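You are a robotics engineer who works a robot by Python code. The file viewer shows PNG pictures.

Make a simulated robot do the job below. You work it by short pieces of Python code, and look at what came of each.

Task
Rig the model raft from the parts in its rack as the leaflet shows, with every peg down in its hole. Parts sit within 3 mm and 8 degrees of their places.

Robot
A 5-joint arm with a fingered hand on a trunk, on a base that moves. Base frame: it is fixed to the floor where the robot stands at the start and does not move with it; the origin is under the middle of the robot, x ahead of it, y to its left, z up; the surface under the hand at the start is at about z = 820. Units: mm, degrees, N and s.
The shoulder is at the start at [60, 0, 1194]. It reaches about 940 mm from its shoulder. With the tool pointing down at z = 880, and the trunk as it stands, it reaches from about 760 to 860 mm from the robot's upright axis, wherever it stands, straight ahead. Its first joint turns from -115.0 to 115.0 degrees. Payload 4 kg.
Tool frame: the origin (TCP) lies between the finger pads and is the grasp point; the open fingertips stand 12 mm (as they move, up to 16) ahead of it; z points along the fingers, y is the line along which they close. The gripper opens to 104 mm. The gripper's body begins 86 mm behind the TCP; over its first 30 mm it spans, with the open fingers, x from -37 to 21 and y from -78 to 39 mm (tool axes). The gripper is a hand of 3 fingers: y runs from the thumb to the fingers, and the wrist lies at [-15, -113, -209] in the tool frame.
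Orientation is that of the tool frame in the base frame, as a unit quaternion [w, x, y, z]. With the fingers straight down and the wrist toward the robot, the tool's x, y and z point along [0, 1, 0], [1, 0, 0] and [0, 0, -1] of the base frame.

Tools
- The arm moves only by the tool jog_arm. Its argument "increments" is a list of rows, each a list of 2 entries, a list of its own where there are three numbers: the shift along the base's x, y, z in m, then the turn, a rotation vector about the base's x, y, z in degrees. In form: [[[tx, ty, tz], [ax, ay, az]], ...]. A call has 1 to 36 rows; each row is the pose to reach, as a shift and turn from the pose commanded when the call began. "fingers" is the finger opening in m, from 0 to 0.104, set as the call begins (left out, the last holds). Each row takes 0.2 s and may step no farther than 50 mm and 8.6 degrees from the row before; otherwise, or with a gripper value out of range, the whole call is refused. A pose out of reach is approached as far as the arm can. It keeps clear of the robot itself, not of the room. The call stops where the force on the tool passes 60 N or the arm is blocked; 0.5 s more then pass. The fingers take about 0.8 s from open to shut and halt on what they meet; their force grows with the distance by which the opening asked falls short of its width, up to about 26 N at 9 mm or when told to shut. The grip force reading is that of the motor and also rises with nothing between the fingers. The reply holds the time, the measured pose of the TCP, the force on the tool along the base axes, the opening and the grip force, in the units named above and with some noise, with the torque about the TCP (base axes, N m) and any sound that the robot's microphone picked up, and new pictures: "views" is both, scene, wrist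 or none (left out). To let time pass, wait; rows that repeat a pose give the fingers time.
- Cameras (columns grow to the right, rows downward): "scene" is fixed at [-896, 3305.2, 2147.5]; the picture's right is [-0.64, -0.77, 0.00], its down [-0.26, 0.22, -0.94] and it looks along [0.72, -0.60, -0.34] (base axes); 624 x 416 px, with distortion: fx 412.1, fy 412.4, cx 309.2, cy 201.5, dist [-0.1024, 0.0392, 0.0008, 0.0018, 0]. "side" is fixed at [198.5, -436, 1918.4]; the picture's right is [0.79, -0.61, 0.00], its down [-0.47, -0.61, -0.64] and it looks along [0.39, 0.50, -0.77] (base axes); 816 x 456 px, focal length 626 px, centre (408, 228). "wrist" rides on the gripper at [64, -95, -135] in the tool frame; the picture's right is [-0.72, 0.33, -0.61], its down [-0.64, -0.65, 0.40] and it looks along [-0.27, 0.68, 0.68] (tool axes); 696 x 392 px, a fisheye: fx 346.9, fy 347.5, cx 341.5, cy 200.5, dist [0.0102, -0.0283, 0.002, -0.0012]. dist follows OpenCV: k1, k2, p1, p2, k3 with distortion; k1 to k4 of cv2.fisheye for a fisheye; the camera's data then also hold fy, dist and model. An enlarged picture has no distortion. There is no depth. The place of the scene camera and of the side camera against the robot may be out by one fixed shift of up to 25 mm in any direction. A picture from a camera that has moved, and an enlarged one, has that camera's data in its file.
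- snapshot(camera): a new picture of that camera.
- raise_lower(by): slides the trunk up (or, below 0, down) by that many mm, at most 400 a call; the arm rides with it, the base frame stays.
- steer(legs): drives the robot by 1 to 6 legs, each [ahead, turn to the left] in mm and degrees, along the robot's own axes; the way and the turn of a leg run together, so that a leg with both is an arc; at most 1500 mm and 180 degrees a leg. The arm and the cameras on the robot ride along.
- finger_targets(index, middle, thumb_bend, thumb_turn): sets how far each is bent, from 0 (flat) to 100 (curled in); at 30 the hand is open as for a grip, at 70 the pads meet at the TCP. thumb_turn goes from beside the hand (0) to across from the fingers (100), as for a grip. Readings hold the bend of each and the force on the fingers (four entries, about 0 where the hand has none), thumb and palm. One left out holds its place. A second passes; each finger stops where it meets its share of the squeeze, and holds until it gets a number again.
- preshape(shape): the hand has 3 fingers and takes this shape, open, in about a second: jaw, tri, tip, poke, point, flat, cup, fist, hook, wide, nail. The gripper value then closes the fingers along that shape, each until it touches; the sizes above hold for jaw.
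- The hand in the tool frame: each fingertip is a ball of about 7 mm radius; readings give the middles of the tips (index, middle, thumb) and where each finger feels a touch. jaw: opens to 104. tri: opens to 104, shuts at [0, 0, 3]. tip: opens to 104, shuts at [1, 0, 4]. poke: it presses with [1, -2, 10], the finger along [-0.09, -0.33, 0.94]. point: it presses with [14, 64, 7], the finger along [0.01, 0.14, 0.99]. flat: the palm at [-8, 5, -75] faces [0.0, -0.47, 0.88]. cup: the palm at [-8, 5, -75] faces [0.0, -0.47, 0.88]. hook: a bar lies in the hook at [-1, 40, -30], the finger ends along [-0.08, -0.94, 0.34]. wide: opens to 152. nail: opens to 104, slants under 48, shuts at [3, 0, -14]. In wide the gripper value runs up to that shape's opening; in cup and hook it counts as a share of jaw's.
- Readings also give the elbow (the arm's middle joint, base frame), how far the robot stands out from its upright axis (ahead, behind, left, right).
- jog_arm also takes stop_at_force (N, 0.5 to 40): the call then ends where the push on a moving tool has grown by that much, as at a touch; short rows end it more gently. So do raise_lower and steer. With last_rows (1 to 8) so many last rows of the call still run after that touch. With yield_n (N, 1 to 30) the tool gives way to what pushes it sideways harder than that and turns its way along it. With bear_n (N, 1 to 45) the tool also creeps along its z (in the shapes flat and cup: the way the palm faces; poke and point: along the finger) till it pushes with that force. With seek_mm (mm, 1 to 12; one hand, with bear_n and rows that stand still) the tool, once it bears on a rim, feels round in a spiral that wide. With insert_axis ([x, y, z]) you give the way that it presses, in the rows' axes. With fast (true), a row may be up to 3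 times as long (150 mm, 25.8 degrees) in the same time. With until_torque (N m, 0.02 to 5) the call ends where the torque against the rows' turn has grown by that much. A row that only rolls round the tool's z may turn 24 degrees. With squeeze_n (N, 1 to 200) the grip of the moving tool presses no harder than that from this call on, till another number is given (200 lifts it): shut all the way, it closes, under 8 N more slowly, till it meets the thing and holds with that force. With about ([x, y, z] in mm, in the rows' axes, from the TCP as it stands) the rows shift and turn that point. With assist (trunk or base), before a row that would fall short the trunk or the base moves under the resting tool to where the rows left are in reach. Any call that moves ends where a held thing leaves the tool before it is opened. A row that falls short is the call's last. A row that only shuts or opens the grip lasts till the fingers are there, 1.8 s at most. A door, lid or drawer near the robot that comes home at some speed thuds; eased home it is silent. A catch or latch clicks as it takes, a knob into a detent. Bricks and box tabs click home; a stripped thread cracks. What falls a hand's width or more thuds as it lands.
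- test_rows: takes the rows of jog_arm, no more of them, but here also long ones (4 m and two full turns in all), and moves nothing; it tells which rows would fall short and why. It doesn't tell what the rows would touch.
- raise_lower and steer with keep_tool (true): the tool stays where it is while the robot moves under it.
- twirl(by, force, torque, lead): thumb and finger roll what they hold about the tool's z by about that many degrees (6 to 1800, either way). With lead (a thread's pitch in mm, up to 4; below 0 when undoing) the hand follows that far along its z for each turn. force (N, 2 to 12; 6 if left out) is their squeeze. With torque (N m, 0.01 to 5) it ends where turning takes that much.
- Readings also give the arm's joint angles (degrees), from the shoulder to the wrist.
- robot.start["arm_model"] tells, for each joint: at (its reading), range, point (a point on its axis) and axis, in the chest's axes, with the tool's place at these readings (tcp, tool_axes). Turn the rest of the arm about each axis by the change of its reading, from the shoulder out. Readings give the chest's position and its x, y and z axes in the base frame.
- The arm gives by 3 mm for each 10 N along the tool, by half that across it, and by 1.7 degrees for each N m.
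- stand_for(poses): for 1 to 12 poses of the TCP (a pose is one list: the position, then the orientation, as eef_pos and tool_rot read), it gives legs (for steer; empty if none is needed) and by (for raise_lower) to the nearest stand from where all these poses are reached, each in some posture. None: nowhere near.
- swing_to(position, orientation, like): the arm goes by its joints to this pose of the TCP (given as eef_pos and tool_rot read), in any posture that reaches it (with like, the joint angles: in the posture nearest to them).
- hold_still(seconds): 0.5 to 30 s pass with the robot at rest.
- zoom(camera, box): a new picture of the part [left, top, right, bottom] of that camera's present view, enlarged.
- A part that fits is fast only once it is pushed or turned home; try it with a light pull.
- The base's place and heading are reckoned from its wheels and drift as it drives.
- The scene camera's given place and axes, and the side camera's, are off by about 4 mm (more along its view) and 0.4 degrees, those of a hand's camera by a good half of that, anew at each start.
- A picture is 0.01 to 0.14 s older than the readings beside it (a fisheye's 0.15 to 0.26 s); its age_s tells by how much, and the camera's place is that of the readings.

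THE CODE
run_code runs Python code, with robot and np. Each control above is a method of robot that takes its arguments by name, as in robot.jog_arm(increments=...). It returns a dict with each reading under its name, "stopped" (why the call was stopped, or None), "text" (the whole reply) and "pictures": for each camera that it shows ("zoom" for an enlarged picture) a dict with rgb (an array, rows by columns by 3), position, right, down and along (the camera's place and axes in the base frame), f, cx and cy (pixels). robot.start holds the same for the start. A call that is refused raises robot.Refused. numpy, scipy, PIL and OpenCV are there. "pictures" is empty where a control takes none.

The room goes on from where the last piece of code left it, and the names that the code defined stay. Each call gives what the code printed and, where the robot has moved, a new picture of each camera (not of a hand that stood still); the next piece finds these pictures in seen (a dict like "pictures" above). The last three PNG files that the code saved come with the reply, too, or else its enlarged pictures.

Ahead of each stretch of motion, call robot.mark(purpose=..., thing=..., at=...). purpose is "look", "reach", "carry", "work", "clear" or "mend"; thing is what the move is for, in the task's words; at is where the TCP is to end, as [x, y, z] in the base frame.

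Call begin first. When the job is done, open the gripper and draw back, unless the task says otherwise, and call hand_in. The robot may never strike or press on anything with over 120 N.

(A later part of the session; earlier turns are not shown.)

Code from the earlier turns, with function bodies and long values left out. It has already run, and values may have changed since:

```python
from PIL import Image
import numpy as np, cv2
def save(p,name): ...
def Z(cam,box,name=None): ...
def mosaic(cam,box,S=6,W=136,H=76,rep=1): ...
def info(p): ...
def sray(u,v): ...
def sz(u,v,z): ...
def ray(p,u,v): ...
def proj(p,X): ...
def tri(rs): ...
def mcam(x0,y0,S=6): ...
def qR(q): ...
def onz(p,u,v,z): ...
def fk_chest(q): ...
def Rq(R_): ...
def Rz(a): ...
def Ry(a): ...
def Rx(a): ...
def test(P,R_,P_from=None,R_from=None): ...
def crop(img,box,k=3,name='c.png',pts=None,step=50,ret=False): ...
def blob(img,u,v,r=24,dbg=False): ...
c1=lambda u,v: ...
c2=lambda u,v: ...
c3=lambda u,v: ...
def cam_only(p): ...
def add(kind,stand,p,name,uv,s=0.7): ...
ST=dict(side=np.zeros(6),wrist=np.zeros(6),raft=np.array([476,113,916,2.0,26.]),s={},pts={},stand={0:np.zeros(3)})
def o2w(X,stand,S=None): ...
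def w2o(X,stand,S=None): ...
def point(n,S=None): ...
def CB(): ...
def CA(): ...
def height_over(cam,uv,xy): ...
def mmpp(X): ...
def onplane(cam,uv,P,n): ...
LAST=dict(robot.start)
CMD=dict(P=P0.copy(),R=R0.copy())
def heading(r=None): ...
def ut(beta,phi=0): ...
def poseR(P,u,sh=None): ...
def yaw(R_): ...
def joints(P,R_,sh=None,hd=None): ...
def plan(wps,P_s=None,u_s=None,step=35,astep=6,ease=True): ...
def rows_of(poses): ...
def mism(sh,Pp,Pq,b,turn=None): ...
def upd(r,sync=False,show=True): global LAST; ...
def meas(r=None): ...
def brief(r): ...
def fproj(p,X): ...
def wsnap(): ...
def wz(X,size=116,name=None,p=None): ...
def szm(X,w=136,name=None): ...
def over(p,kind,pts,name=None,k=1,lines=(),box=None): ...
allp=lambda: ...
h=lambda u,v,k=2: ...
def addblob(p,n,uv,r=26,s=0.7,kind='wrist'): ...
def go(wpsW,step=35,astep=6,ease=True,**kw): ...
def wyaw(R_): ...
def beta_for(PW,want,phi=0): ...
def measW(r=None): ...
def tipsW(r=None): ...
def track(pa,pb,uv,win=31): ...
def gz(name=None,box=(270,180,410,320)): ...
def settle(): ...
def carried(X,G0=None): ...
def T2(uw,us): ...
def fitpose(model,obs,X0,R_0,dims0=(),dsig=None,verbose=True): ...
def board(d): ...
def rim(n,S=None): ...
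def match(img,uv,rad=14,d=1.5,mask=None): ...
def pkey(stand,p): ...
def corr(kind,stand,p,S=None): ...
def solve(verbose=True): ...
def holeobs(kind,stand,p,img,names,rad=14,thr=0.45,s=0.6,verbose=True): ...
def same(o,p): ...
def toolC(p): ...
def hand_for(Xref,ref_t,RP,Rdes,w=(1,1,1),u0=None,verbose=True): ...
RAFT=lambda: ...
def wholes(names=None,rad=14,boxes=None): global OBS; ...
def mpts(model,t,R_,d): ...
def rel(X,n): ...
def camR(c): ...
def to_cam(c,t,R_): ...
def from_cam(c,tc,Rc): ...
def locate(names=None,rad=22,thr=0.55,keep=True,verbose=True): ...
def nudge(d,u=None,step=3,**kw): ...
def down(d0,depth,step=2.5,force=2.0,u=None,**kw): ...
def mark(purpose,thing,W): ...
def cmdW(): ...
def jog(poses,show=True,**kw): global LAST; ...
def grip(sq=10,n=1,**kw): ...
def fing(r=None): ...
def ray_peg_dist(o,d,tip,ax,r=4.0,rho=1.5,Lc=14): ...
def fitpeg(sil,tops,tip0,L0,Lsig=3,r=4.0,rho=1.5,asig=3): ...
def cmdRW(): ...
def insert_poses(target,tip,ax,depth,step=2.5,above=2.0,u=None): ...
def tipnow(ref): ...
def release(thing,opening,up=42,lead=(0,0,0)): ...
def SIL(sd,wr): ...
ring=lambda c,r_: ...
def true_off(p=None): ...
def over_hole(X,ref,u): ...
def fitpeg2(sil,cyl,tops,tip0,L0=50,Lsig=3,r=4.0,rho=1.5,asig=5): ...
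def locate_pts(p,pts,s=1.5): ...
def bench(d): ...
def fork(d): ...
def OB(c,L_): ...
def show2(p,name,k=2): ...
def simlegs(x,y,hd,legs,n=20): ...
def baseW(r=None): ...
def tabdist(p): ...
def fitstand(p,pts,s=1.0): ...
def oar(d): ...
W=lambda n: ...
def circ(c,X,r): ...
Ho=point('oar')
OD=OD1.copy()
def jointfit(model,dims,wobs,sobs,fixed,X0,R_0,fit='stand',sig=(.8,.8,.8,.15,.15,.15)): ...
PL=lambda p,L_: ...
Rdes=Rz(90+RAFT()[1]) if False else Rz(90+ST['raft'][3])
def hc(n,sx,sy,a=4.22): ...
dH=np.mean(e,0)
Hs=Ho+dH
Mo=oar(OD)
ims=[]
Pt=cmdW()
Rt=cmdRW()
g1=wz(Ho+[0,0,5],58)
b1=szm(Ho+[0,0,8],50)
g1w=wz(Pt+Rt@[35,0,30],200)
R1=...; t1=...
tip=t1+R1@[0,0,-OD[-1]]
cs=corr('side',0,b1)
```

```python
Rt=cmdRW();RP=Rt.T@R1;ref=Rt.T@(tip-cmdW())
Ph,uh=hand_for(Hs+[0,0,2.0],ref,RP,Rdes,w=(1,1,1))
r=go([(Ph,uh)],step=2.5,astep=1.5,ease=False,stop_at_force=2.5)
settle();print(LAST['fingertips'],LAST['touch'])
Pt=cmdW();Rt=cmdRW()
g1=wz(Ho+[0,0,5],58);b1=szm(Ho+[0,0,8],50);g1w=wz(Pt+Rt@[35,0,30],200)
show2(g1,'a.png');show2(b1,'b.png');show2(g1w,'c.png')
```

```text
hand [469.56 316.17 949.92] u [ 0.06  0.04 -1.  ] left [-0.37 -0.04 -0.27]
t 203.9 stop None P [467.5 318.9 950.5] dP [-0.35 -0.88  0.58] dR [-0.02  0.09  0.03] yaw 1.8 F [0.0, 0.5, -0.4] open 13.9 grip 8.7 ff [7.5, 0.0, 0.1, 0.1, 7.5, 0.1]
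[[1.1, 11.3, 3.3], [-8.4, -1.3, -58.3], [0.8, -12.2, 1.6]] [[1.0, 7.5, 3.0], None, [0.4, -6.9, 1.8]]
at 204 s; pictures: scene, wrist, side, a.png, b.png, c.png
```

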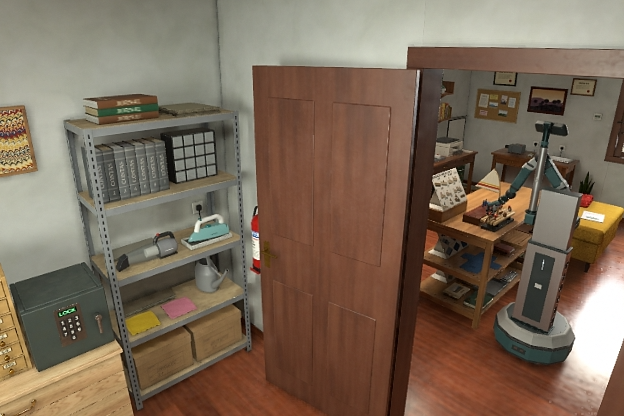

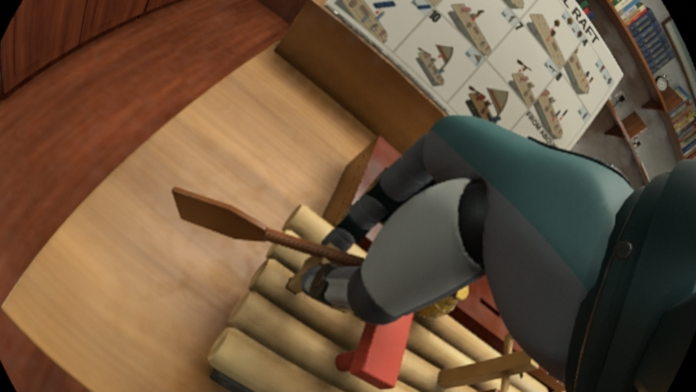

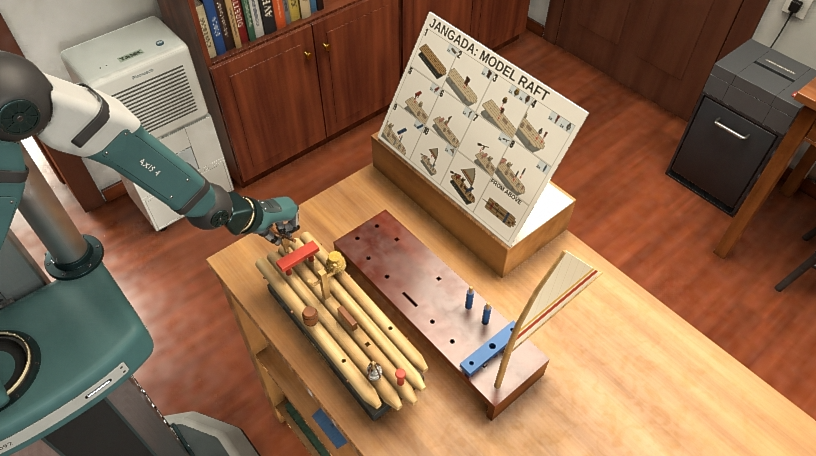

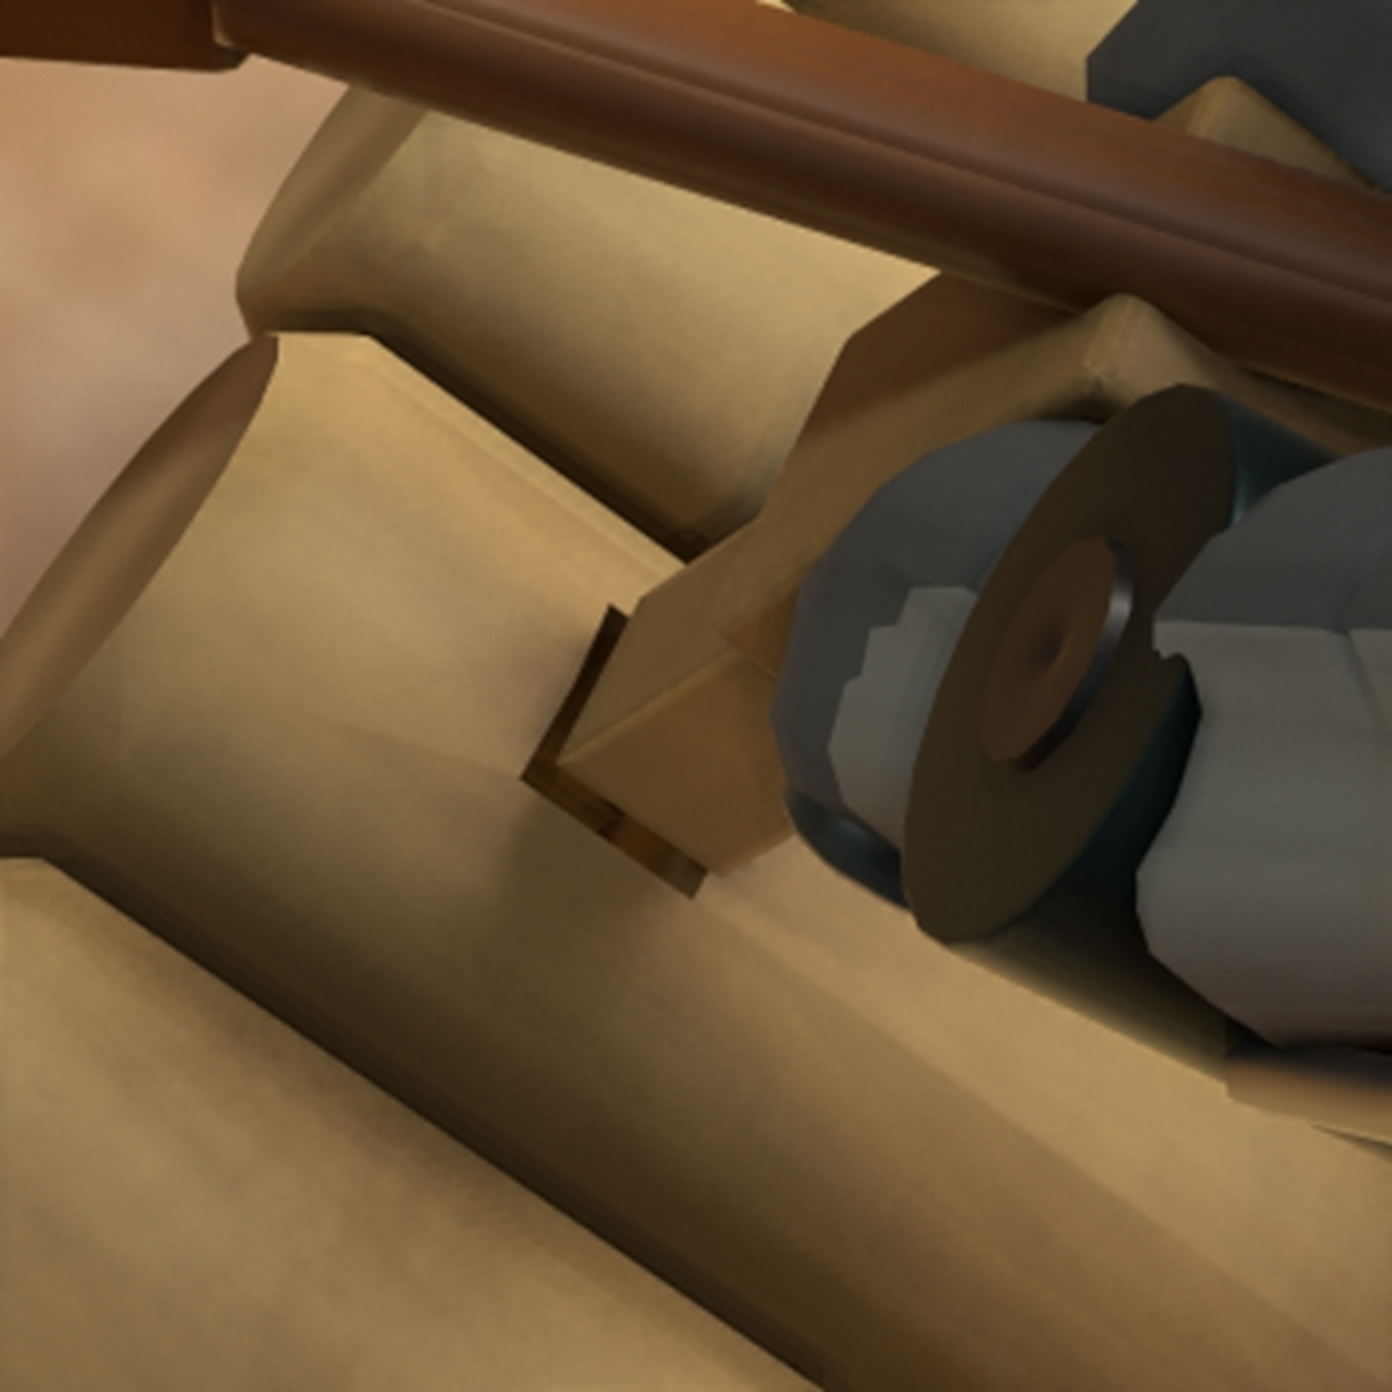

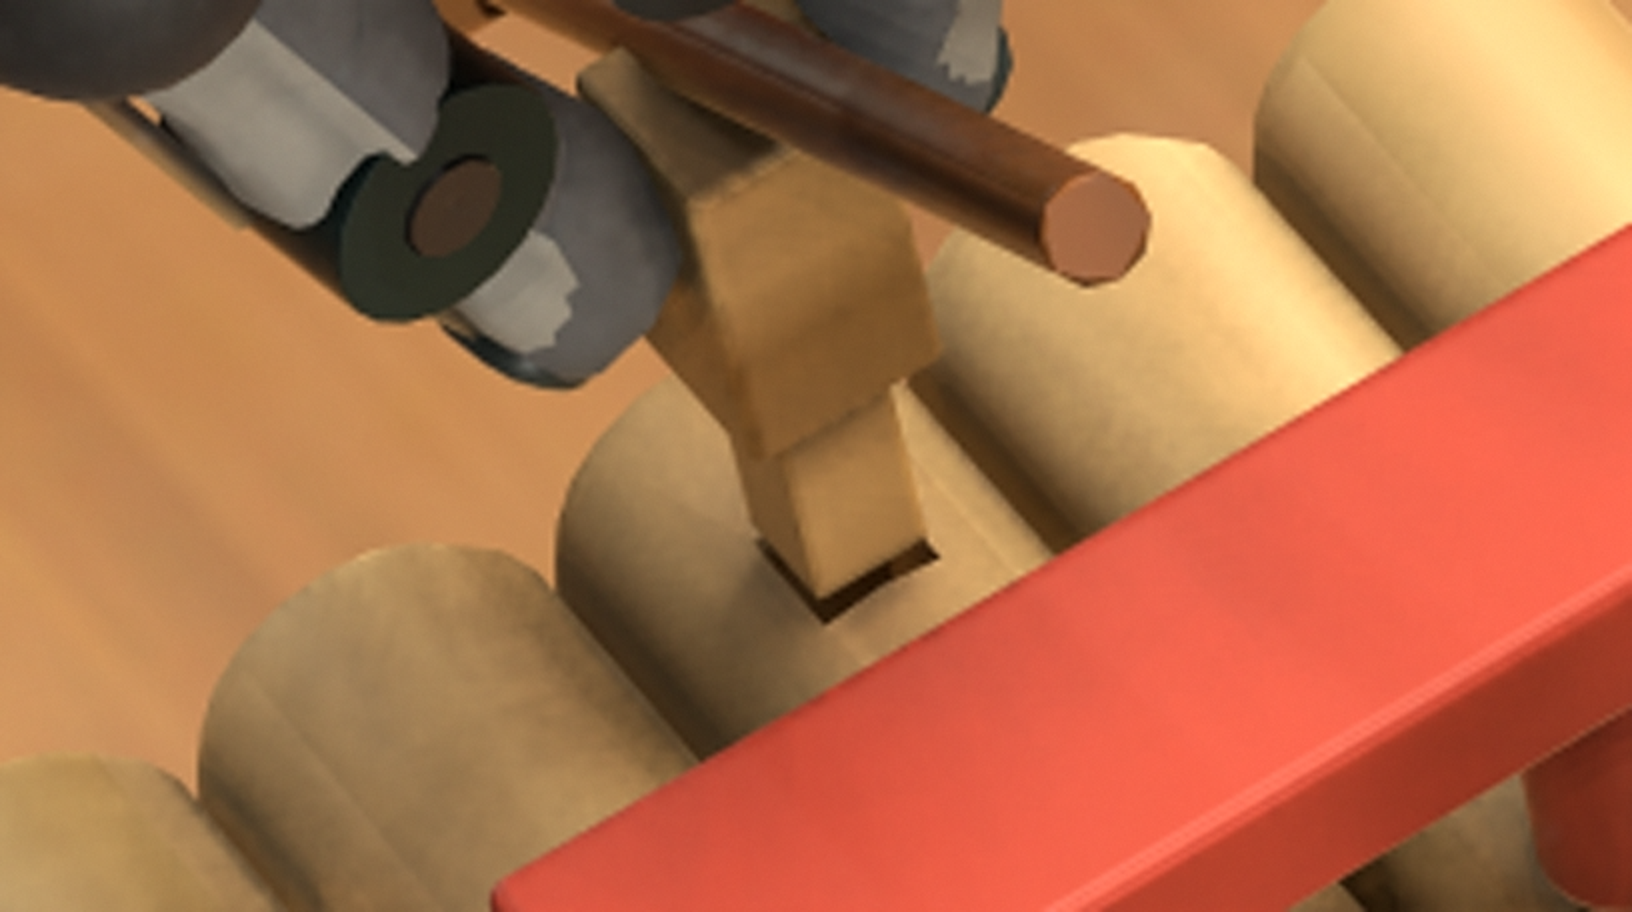

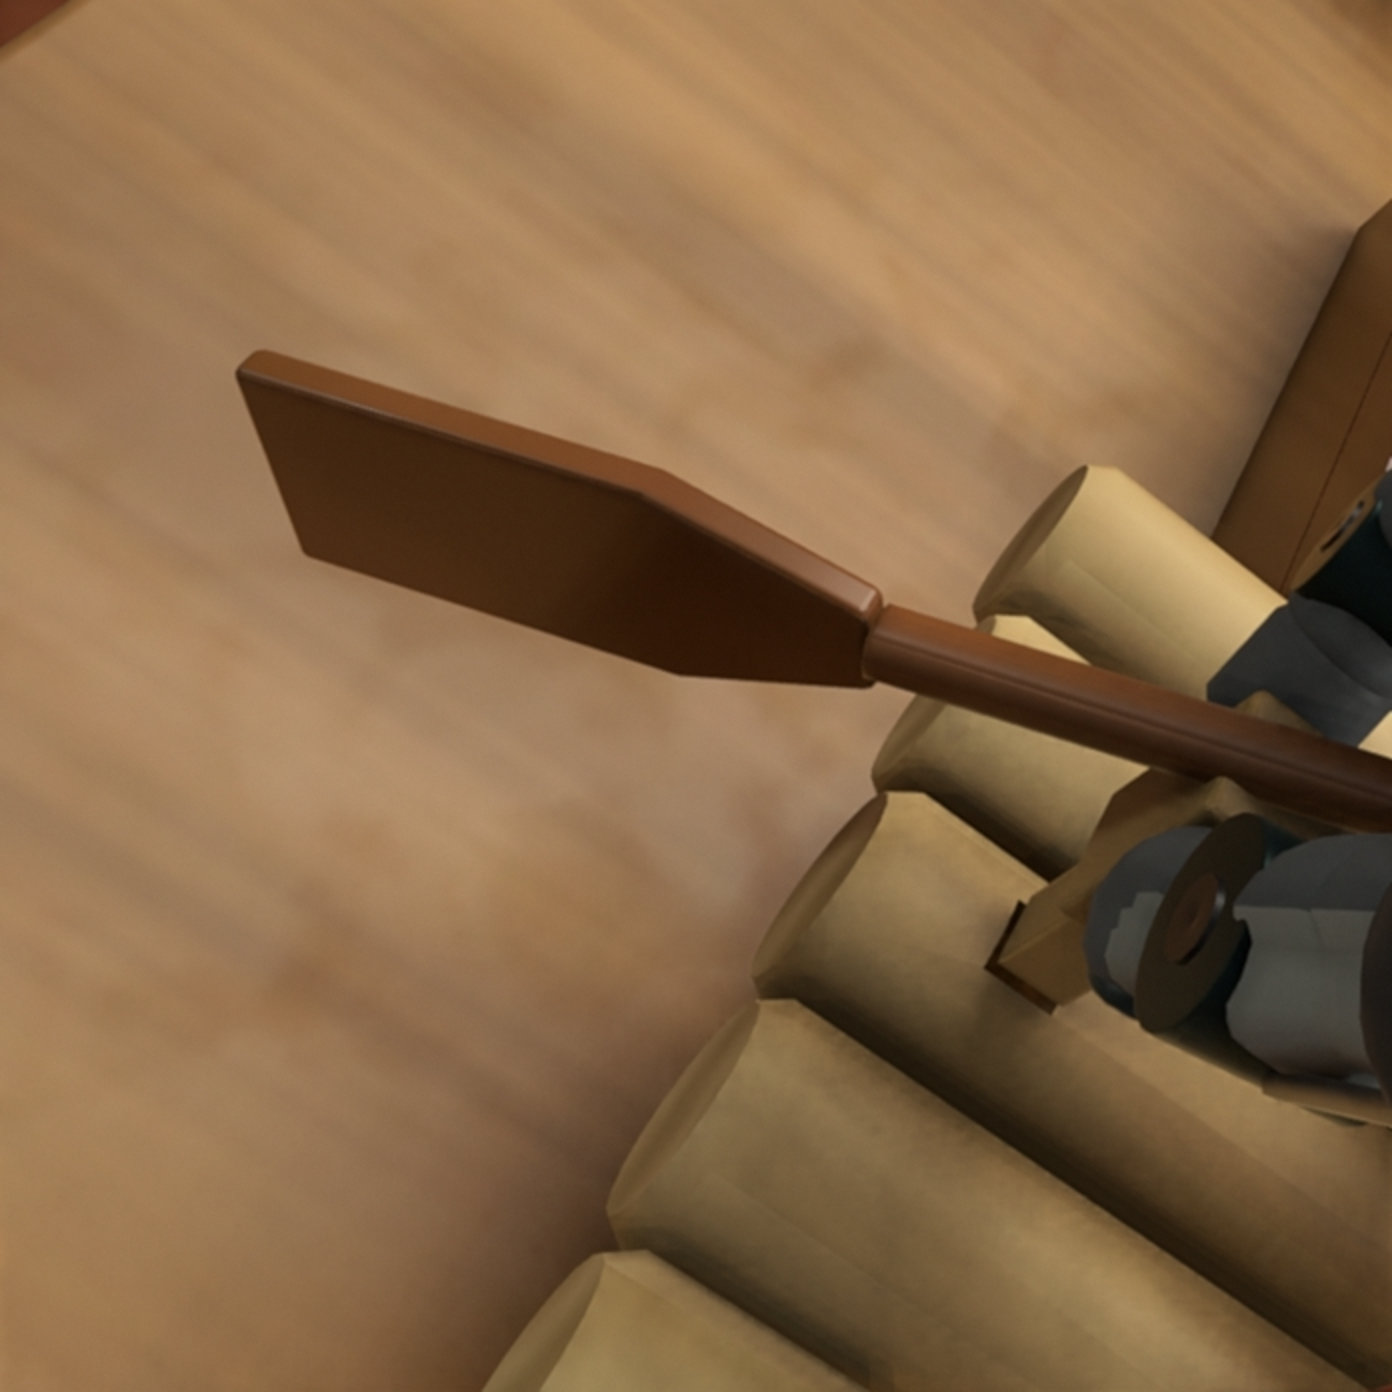

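```python
t1,R1=jointfit(oar,OD,PL(g1w,[('TTa',(235,374),1),('TBa',(304,553),1),('SBa',(678,674),2),('STa',(640,495),2),('TTf',(262,349),1.5)])+PL(g1,[('pax',(555,763),.6),('pan',(720,877),.6),('pfx',(638,599),.8)]),
 PL(b1,[('ban',(760,462),2),('bfn',(940,358),1.5),('pan',(819,601),.6),('pfn',(926,537),.6),('pax',(752,525),1),('tan',(696,208),2),('H',(1096,229),1)]),
 PL(g1,[(hc('oar',1,1)+dH,(610,603),.6),(hc('oar',-1,1)+dH,(520,778),.6),(hc('oar',-1,-1)+dH,(695,899),.6)]),Pt-[0,0,22],Rz(90),sig=(.3,.3,.8,.15,.15,.15))
tip=t1+R1@[0,0,-OD[-1]];e=tip-Hs;print('tip rel',e)
for n in('pan','pax','pfx','pfn'): print(n,Rz(-ST['raft'][3])@(t1+R1@np.array(Mo[n])-Hs))
if np.hypot(*e[:2])<0.6:
    Pc=cmdW()
    r=down([-e[0],-e[1],-0.8],e[2]+21,step=2.2,force=2.5);print(cmdW()-Pc)
    settle();print(LAST['fingertips'],LAST['touch'])
    g1=wz(Ho+[0,0,5],80);b1=szm(Ho+[0,0,12],70)
    show2(g1,'a.png');show2(b1,'b.png')
```

```text
t [469.25 314.63 928.07] rot [ 0.15  0.64 91.4 ] cam [ 0.   -0.   -0.41  0.03  0.   -0.  ] stand [ 2.04 -3.86 -0.19] rms 0.59 max 1.5
tip rel [-0.24 -0.04  1.61]
pan [-4.19 -3.95  1.67]
pax [-4.15  3.91  1.58]
pfx [3.71 3.88 1.56]
pfn [ 3.67 -3.99  1.65]
t 207.4 stop stopped in row 11: the force on the tool changed by as much as was asked; the commanded pose now lies on the row's line, as far along as the tool got P [468.6 318.8 930.5] dP [ 0.51 -1.02  0.  ] dR [-0.11  0.32  0.19] yaw 2.0 F [-0.8, 0.5, 2.3] open 14.0 grip 8.8 ff [7.3, 0.0, 0.1, 0.1, 8.1, 0.0]
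[  0.24   0.04 -19.42]
[[1.1, 11.3, 3.3], [-8.4, -1.3, -58.3], [-0.3, -11.7, 2.3]] [[0.6, 7.2, 3.0], None, [0.5, -7.3, 3.5]]
at 208 s; pictures: scene, wrist, side, a.png, b.png
```

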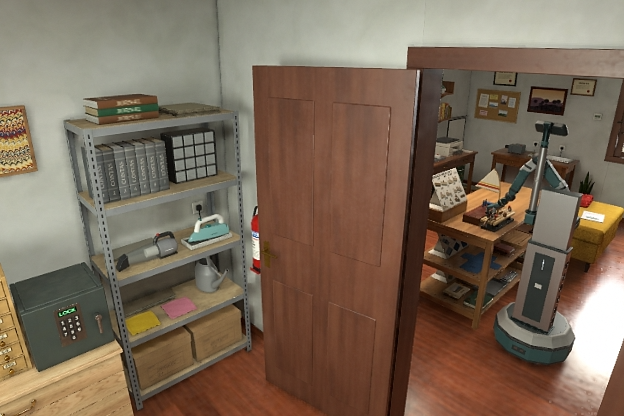

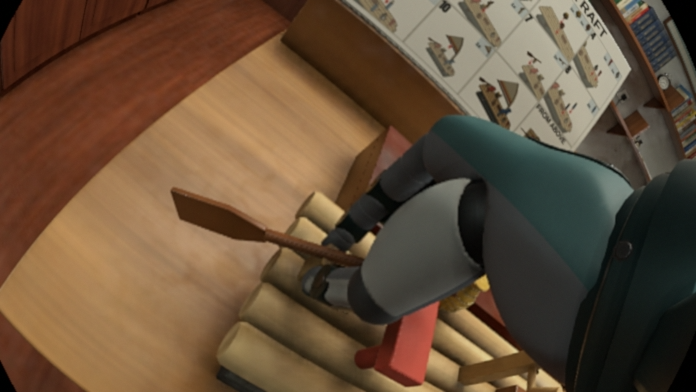

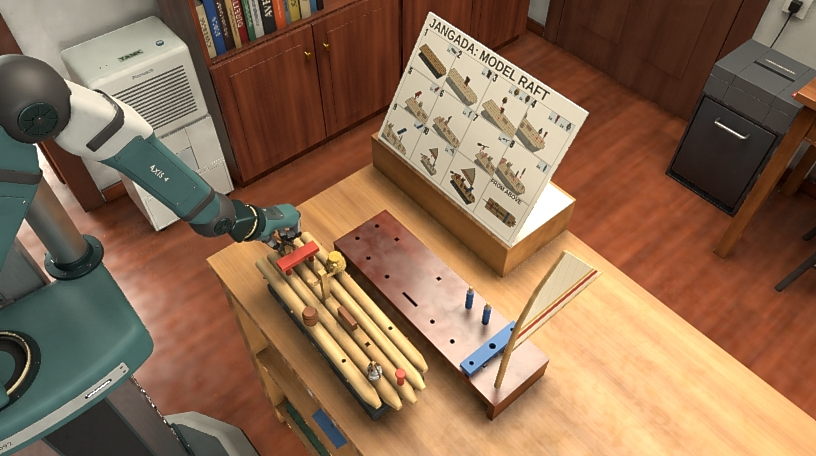

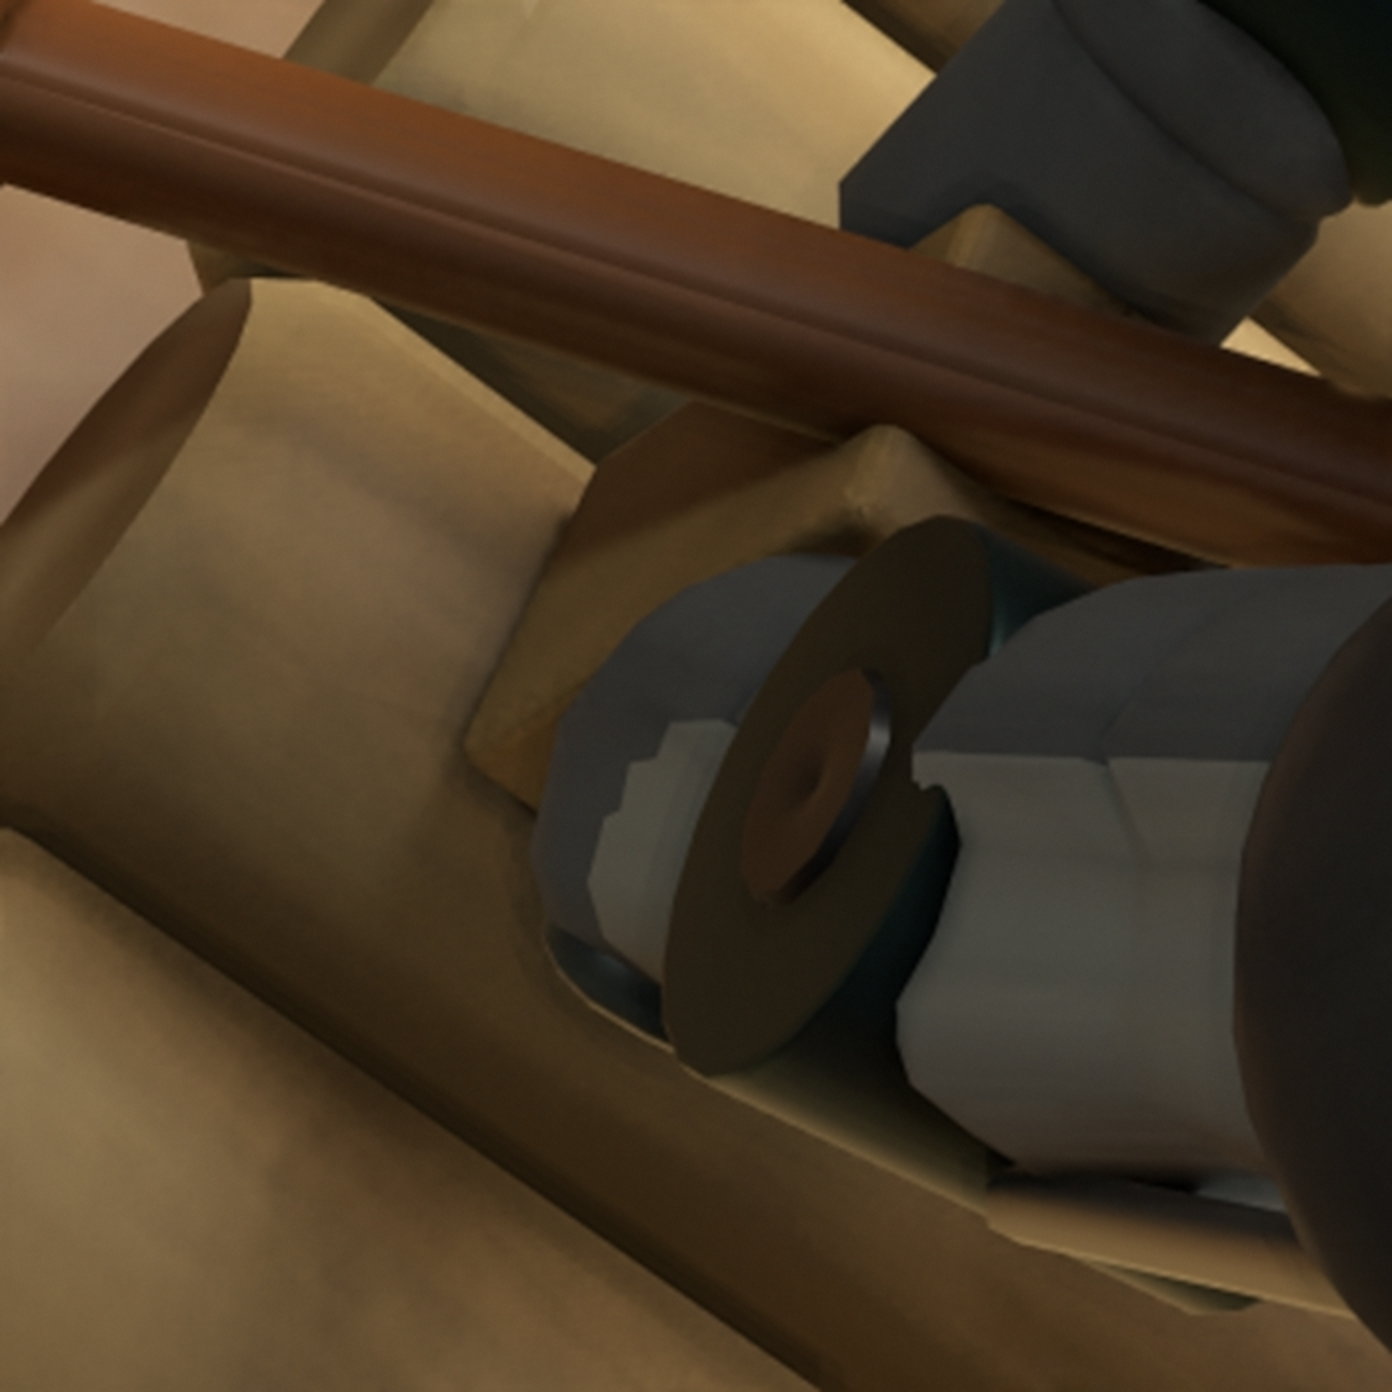

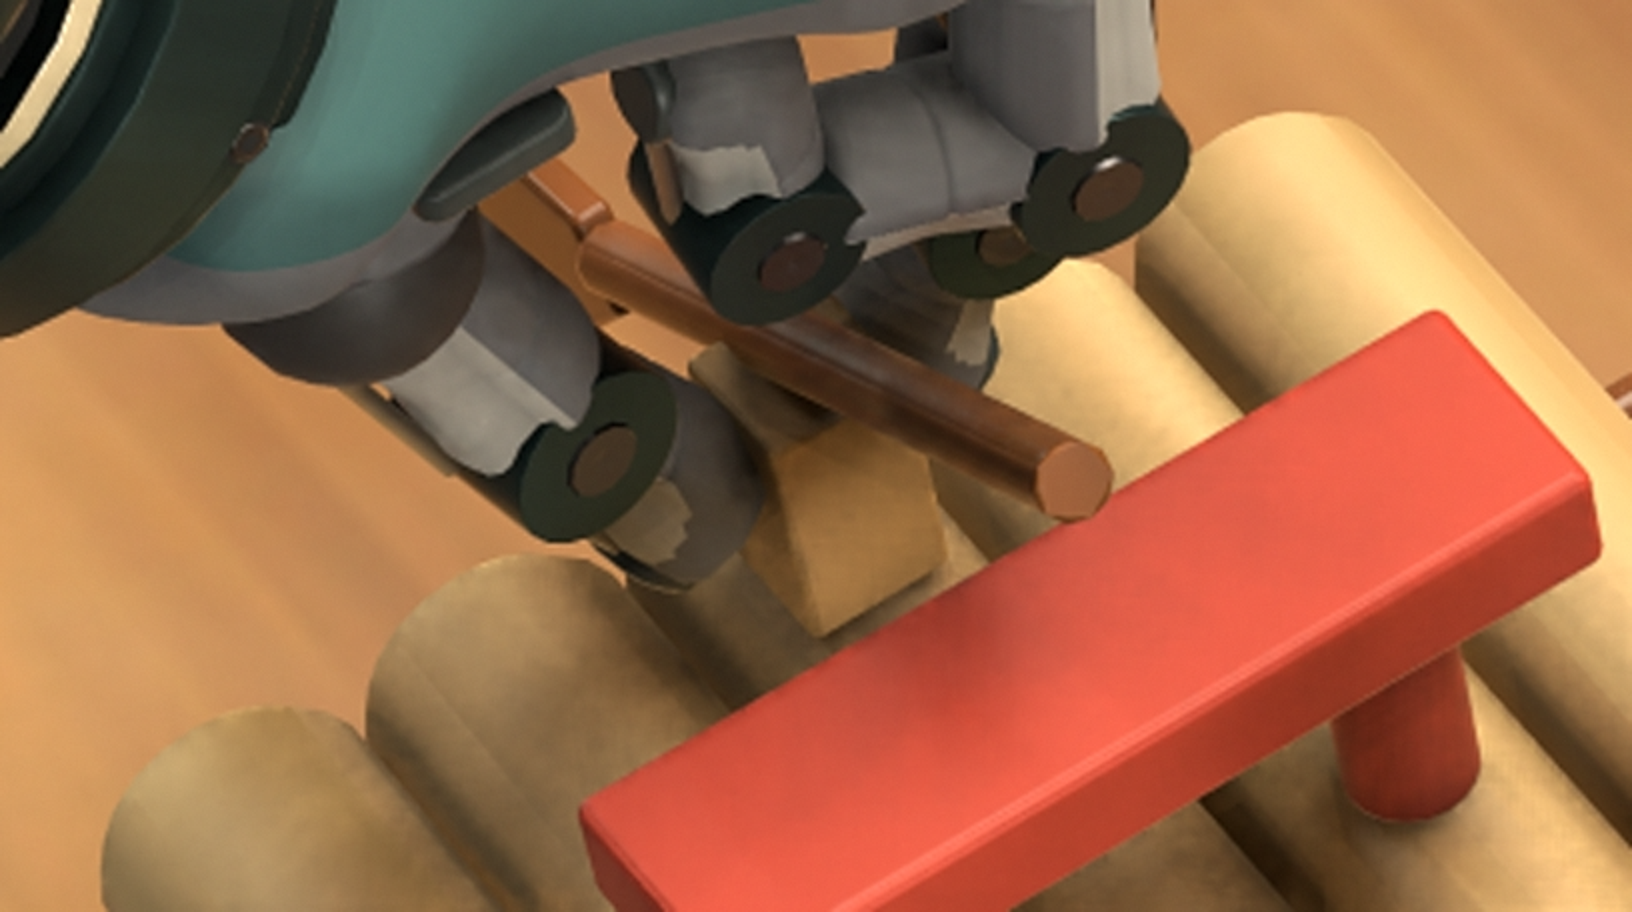

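```python
r=release('oar',0.028,up=90)
Pc=cmdW();u0=CMD['R'][2].copy()
r=go([(Pc+[0,0,45],u0)],step=20,ease=False)
T1=point('p1T').copy();G=T1+[0,0,-25.5+3.5]
mark('reach','blue post',G)
up=ut(0)
r=go([(Pc+[8,-5,92],up),(np.array([600,150,1030.]),up),(G+[0,0,70],up),(G+[0,0,40],up)],step=40)
settle()
g1=wz(T1-[0,0,25],130);b1=szm(T1-[0,0,15],100);b2=szm(Ho+[0,0,15],130)
show2(g1,'a.png');show2(b1,'b.png');show2(b2,'c.png')
```

```text
t 209.8 stop None P [468.8 320.1 975. ] dP [ 0.71  0.28 -1.5 ] dR [-0.19  0.08  0.18] yaw 2.0 F [-0.2, 0.2, -0.7] open 28.1 grip 0.0 ff [0.1, 0.0, 0.1, 0.0, 0.0, 0.0]
t 213.0 stop None P [682.5  11.1 966.4] dP [-0.06  0.49 -1.36] dR [-0.07  0.09  0.16] yaw -19.5 F [-0.5, -0.1, -0.3] open 28.1 grip 0.1 ff [0.1, 0.0, 0.0, 0.1, 0.1, 0.0]
at 214 s; pictures: scene, wrist, side, a.png, b.png, c.png
```

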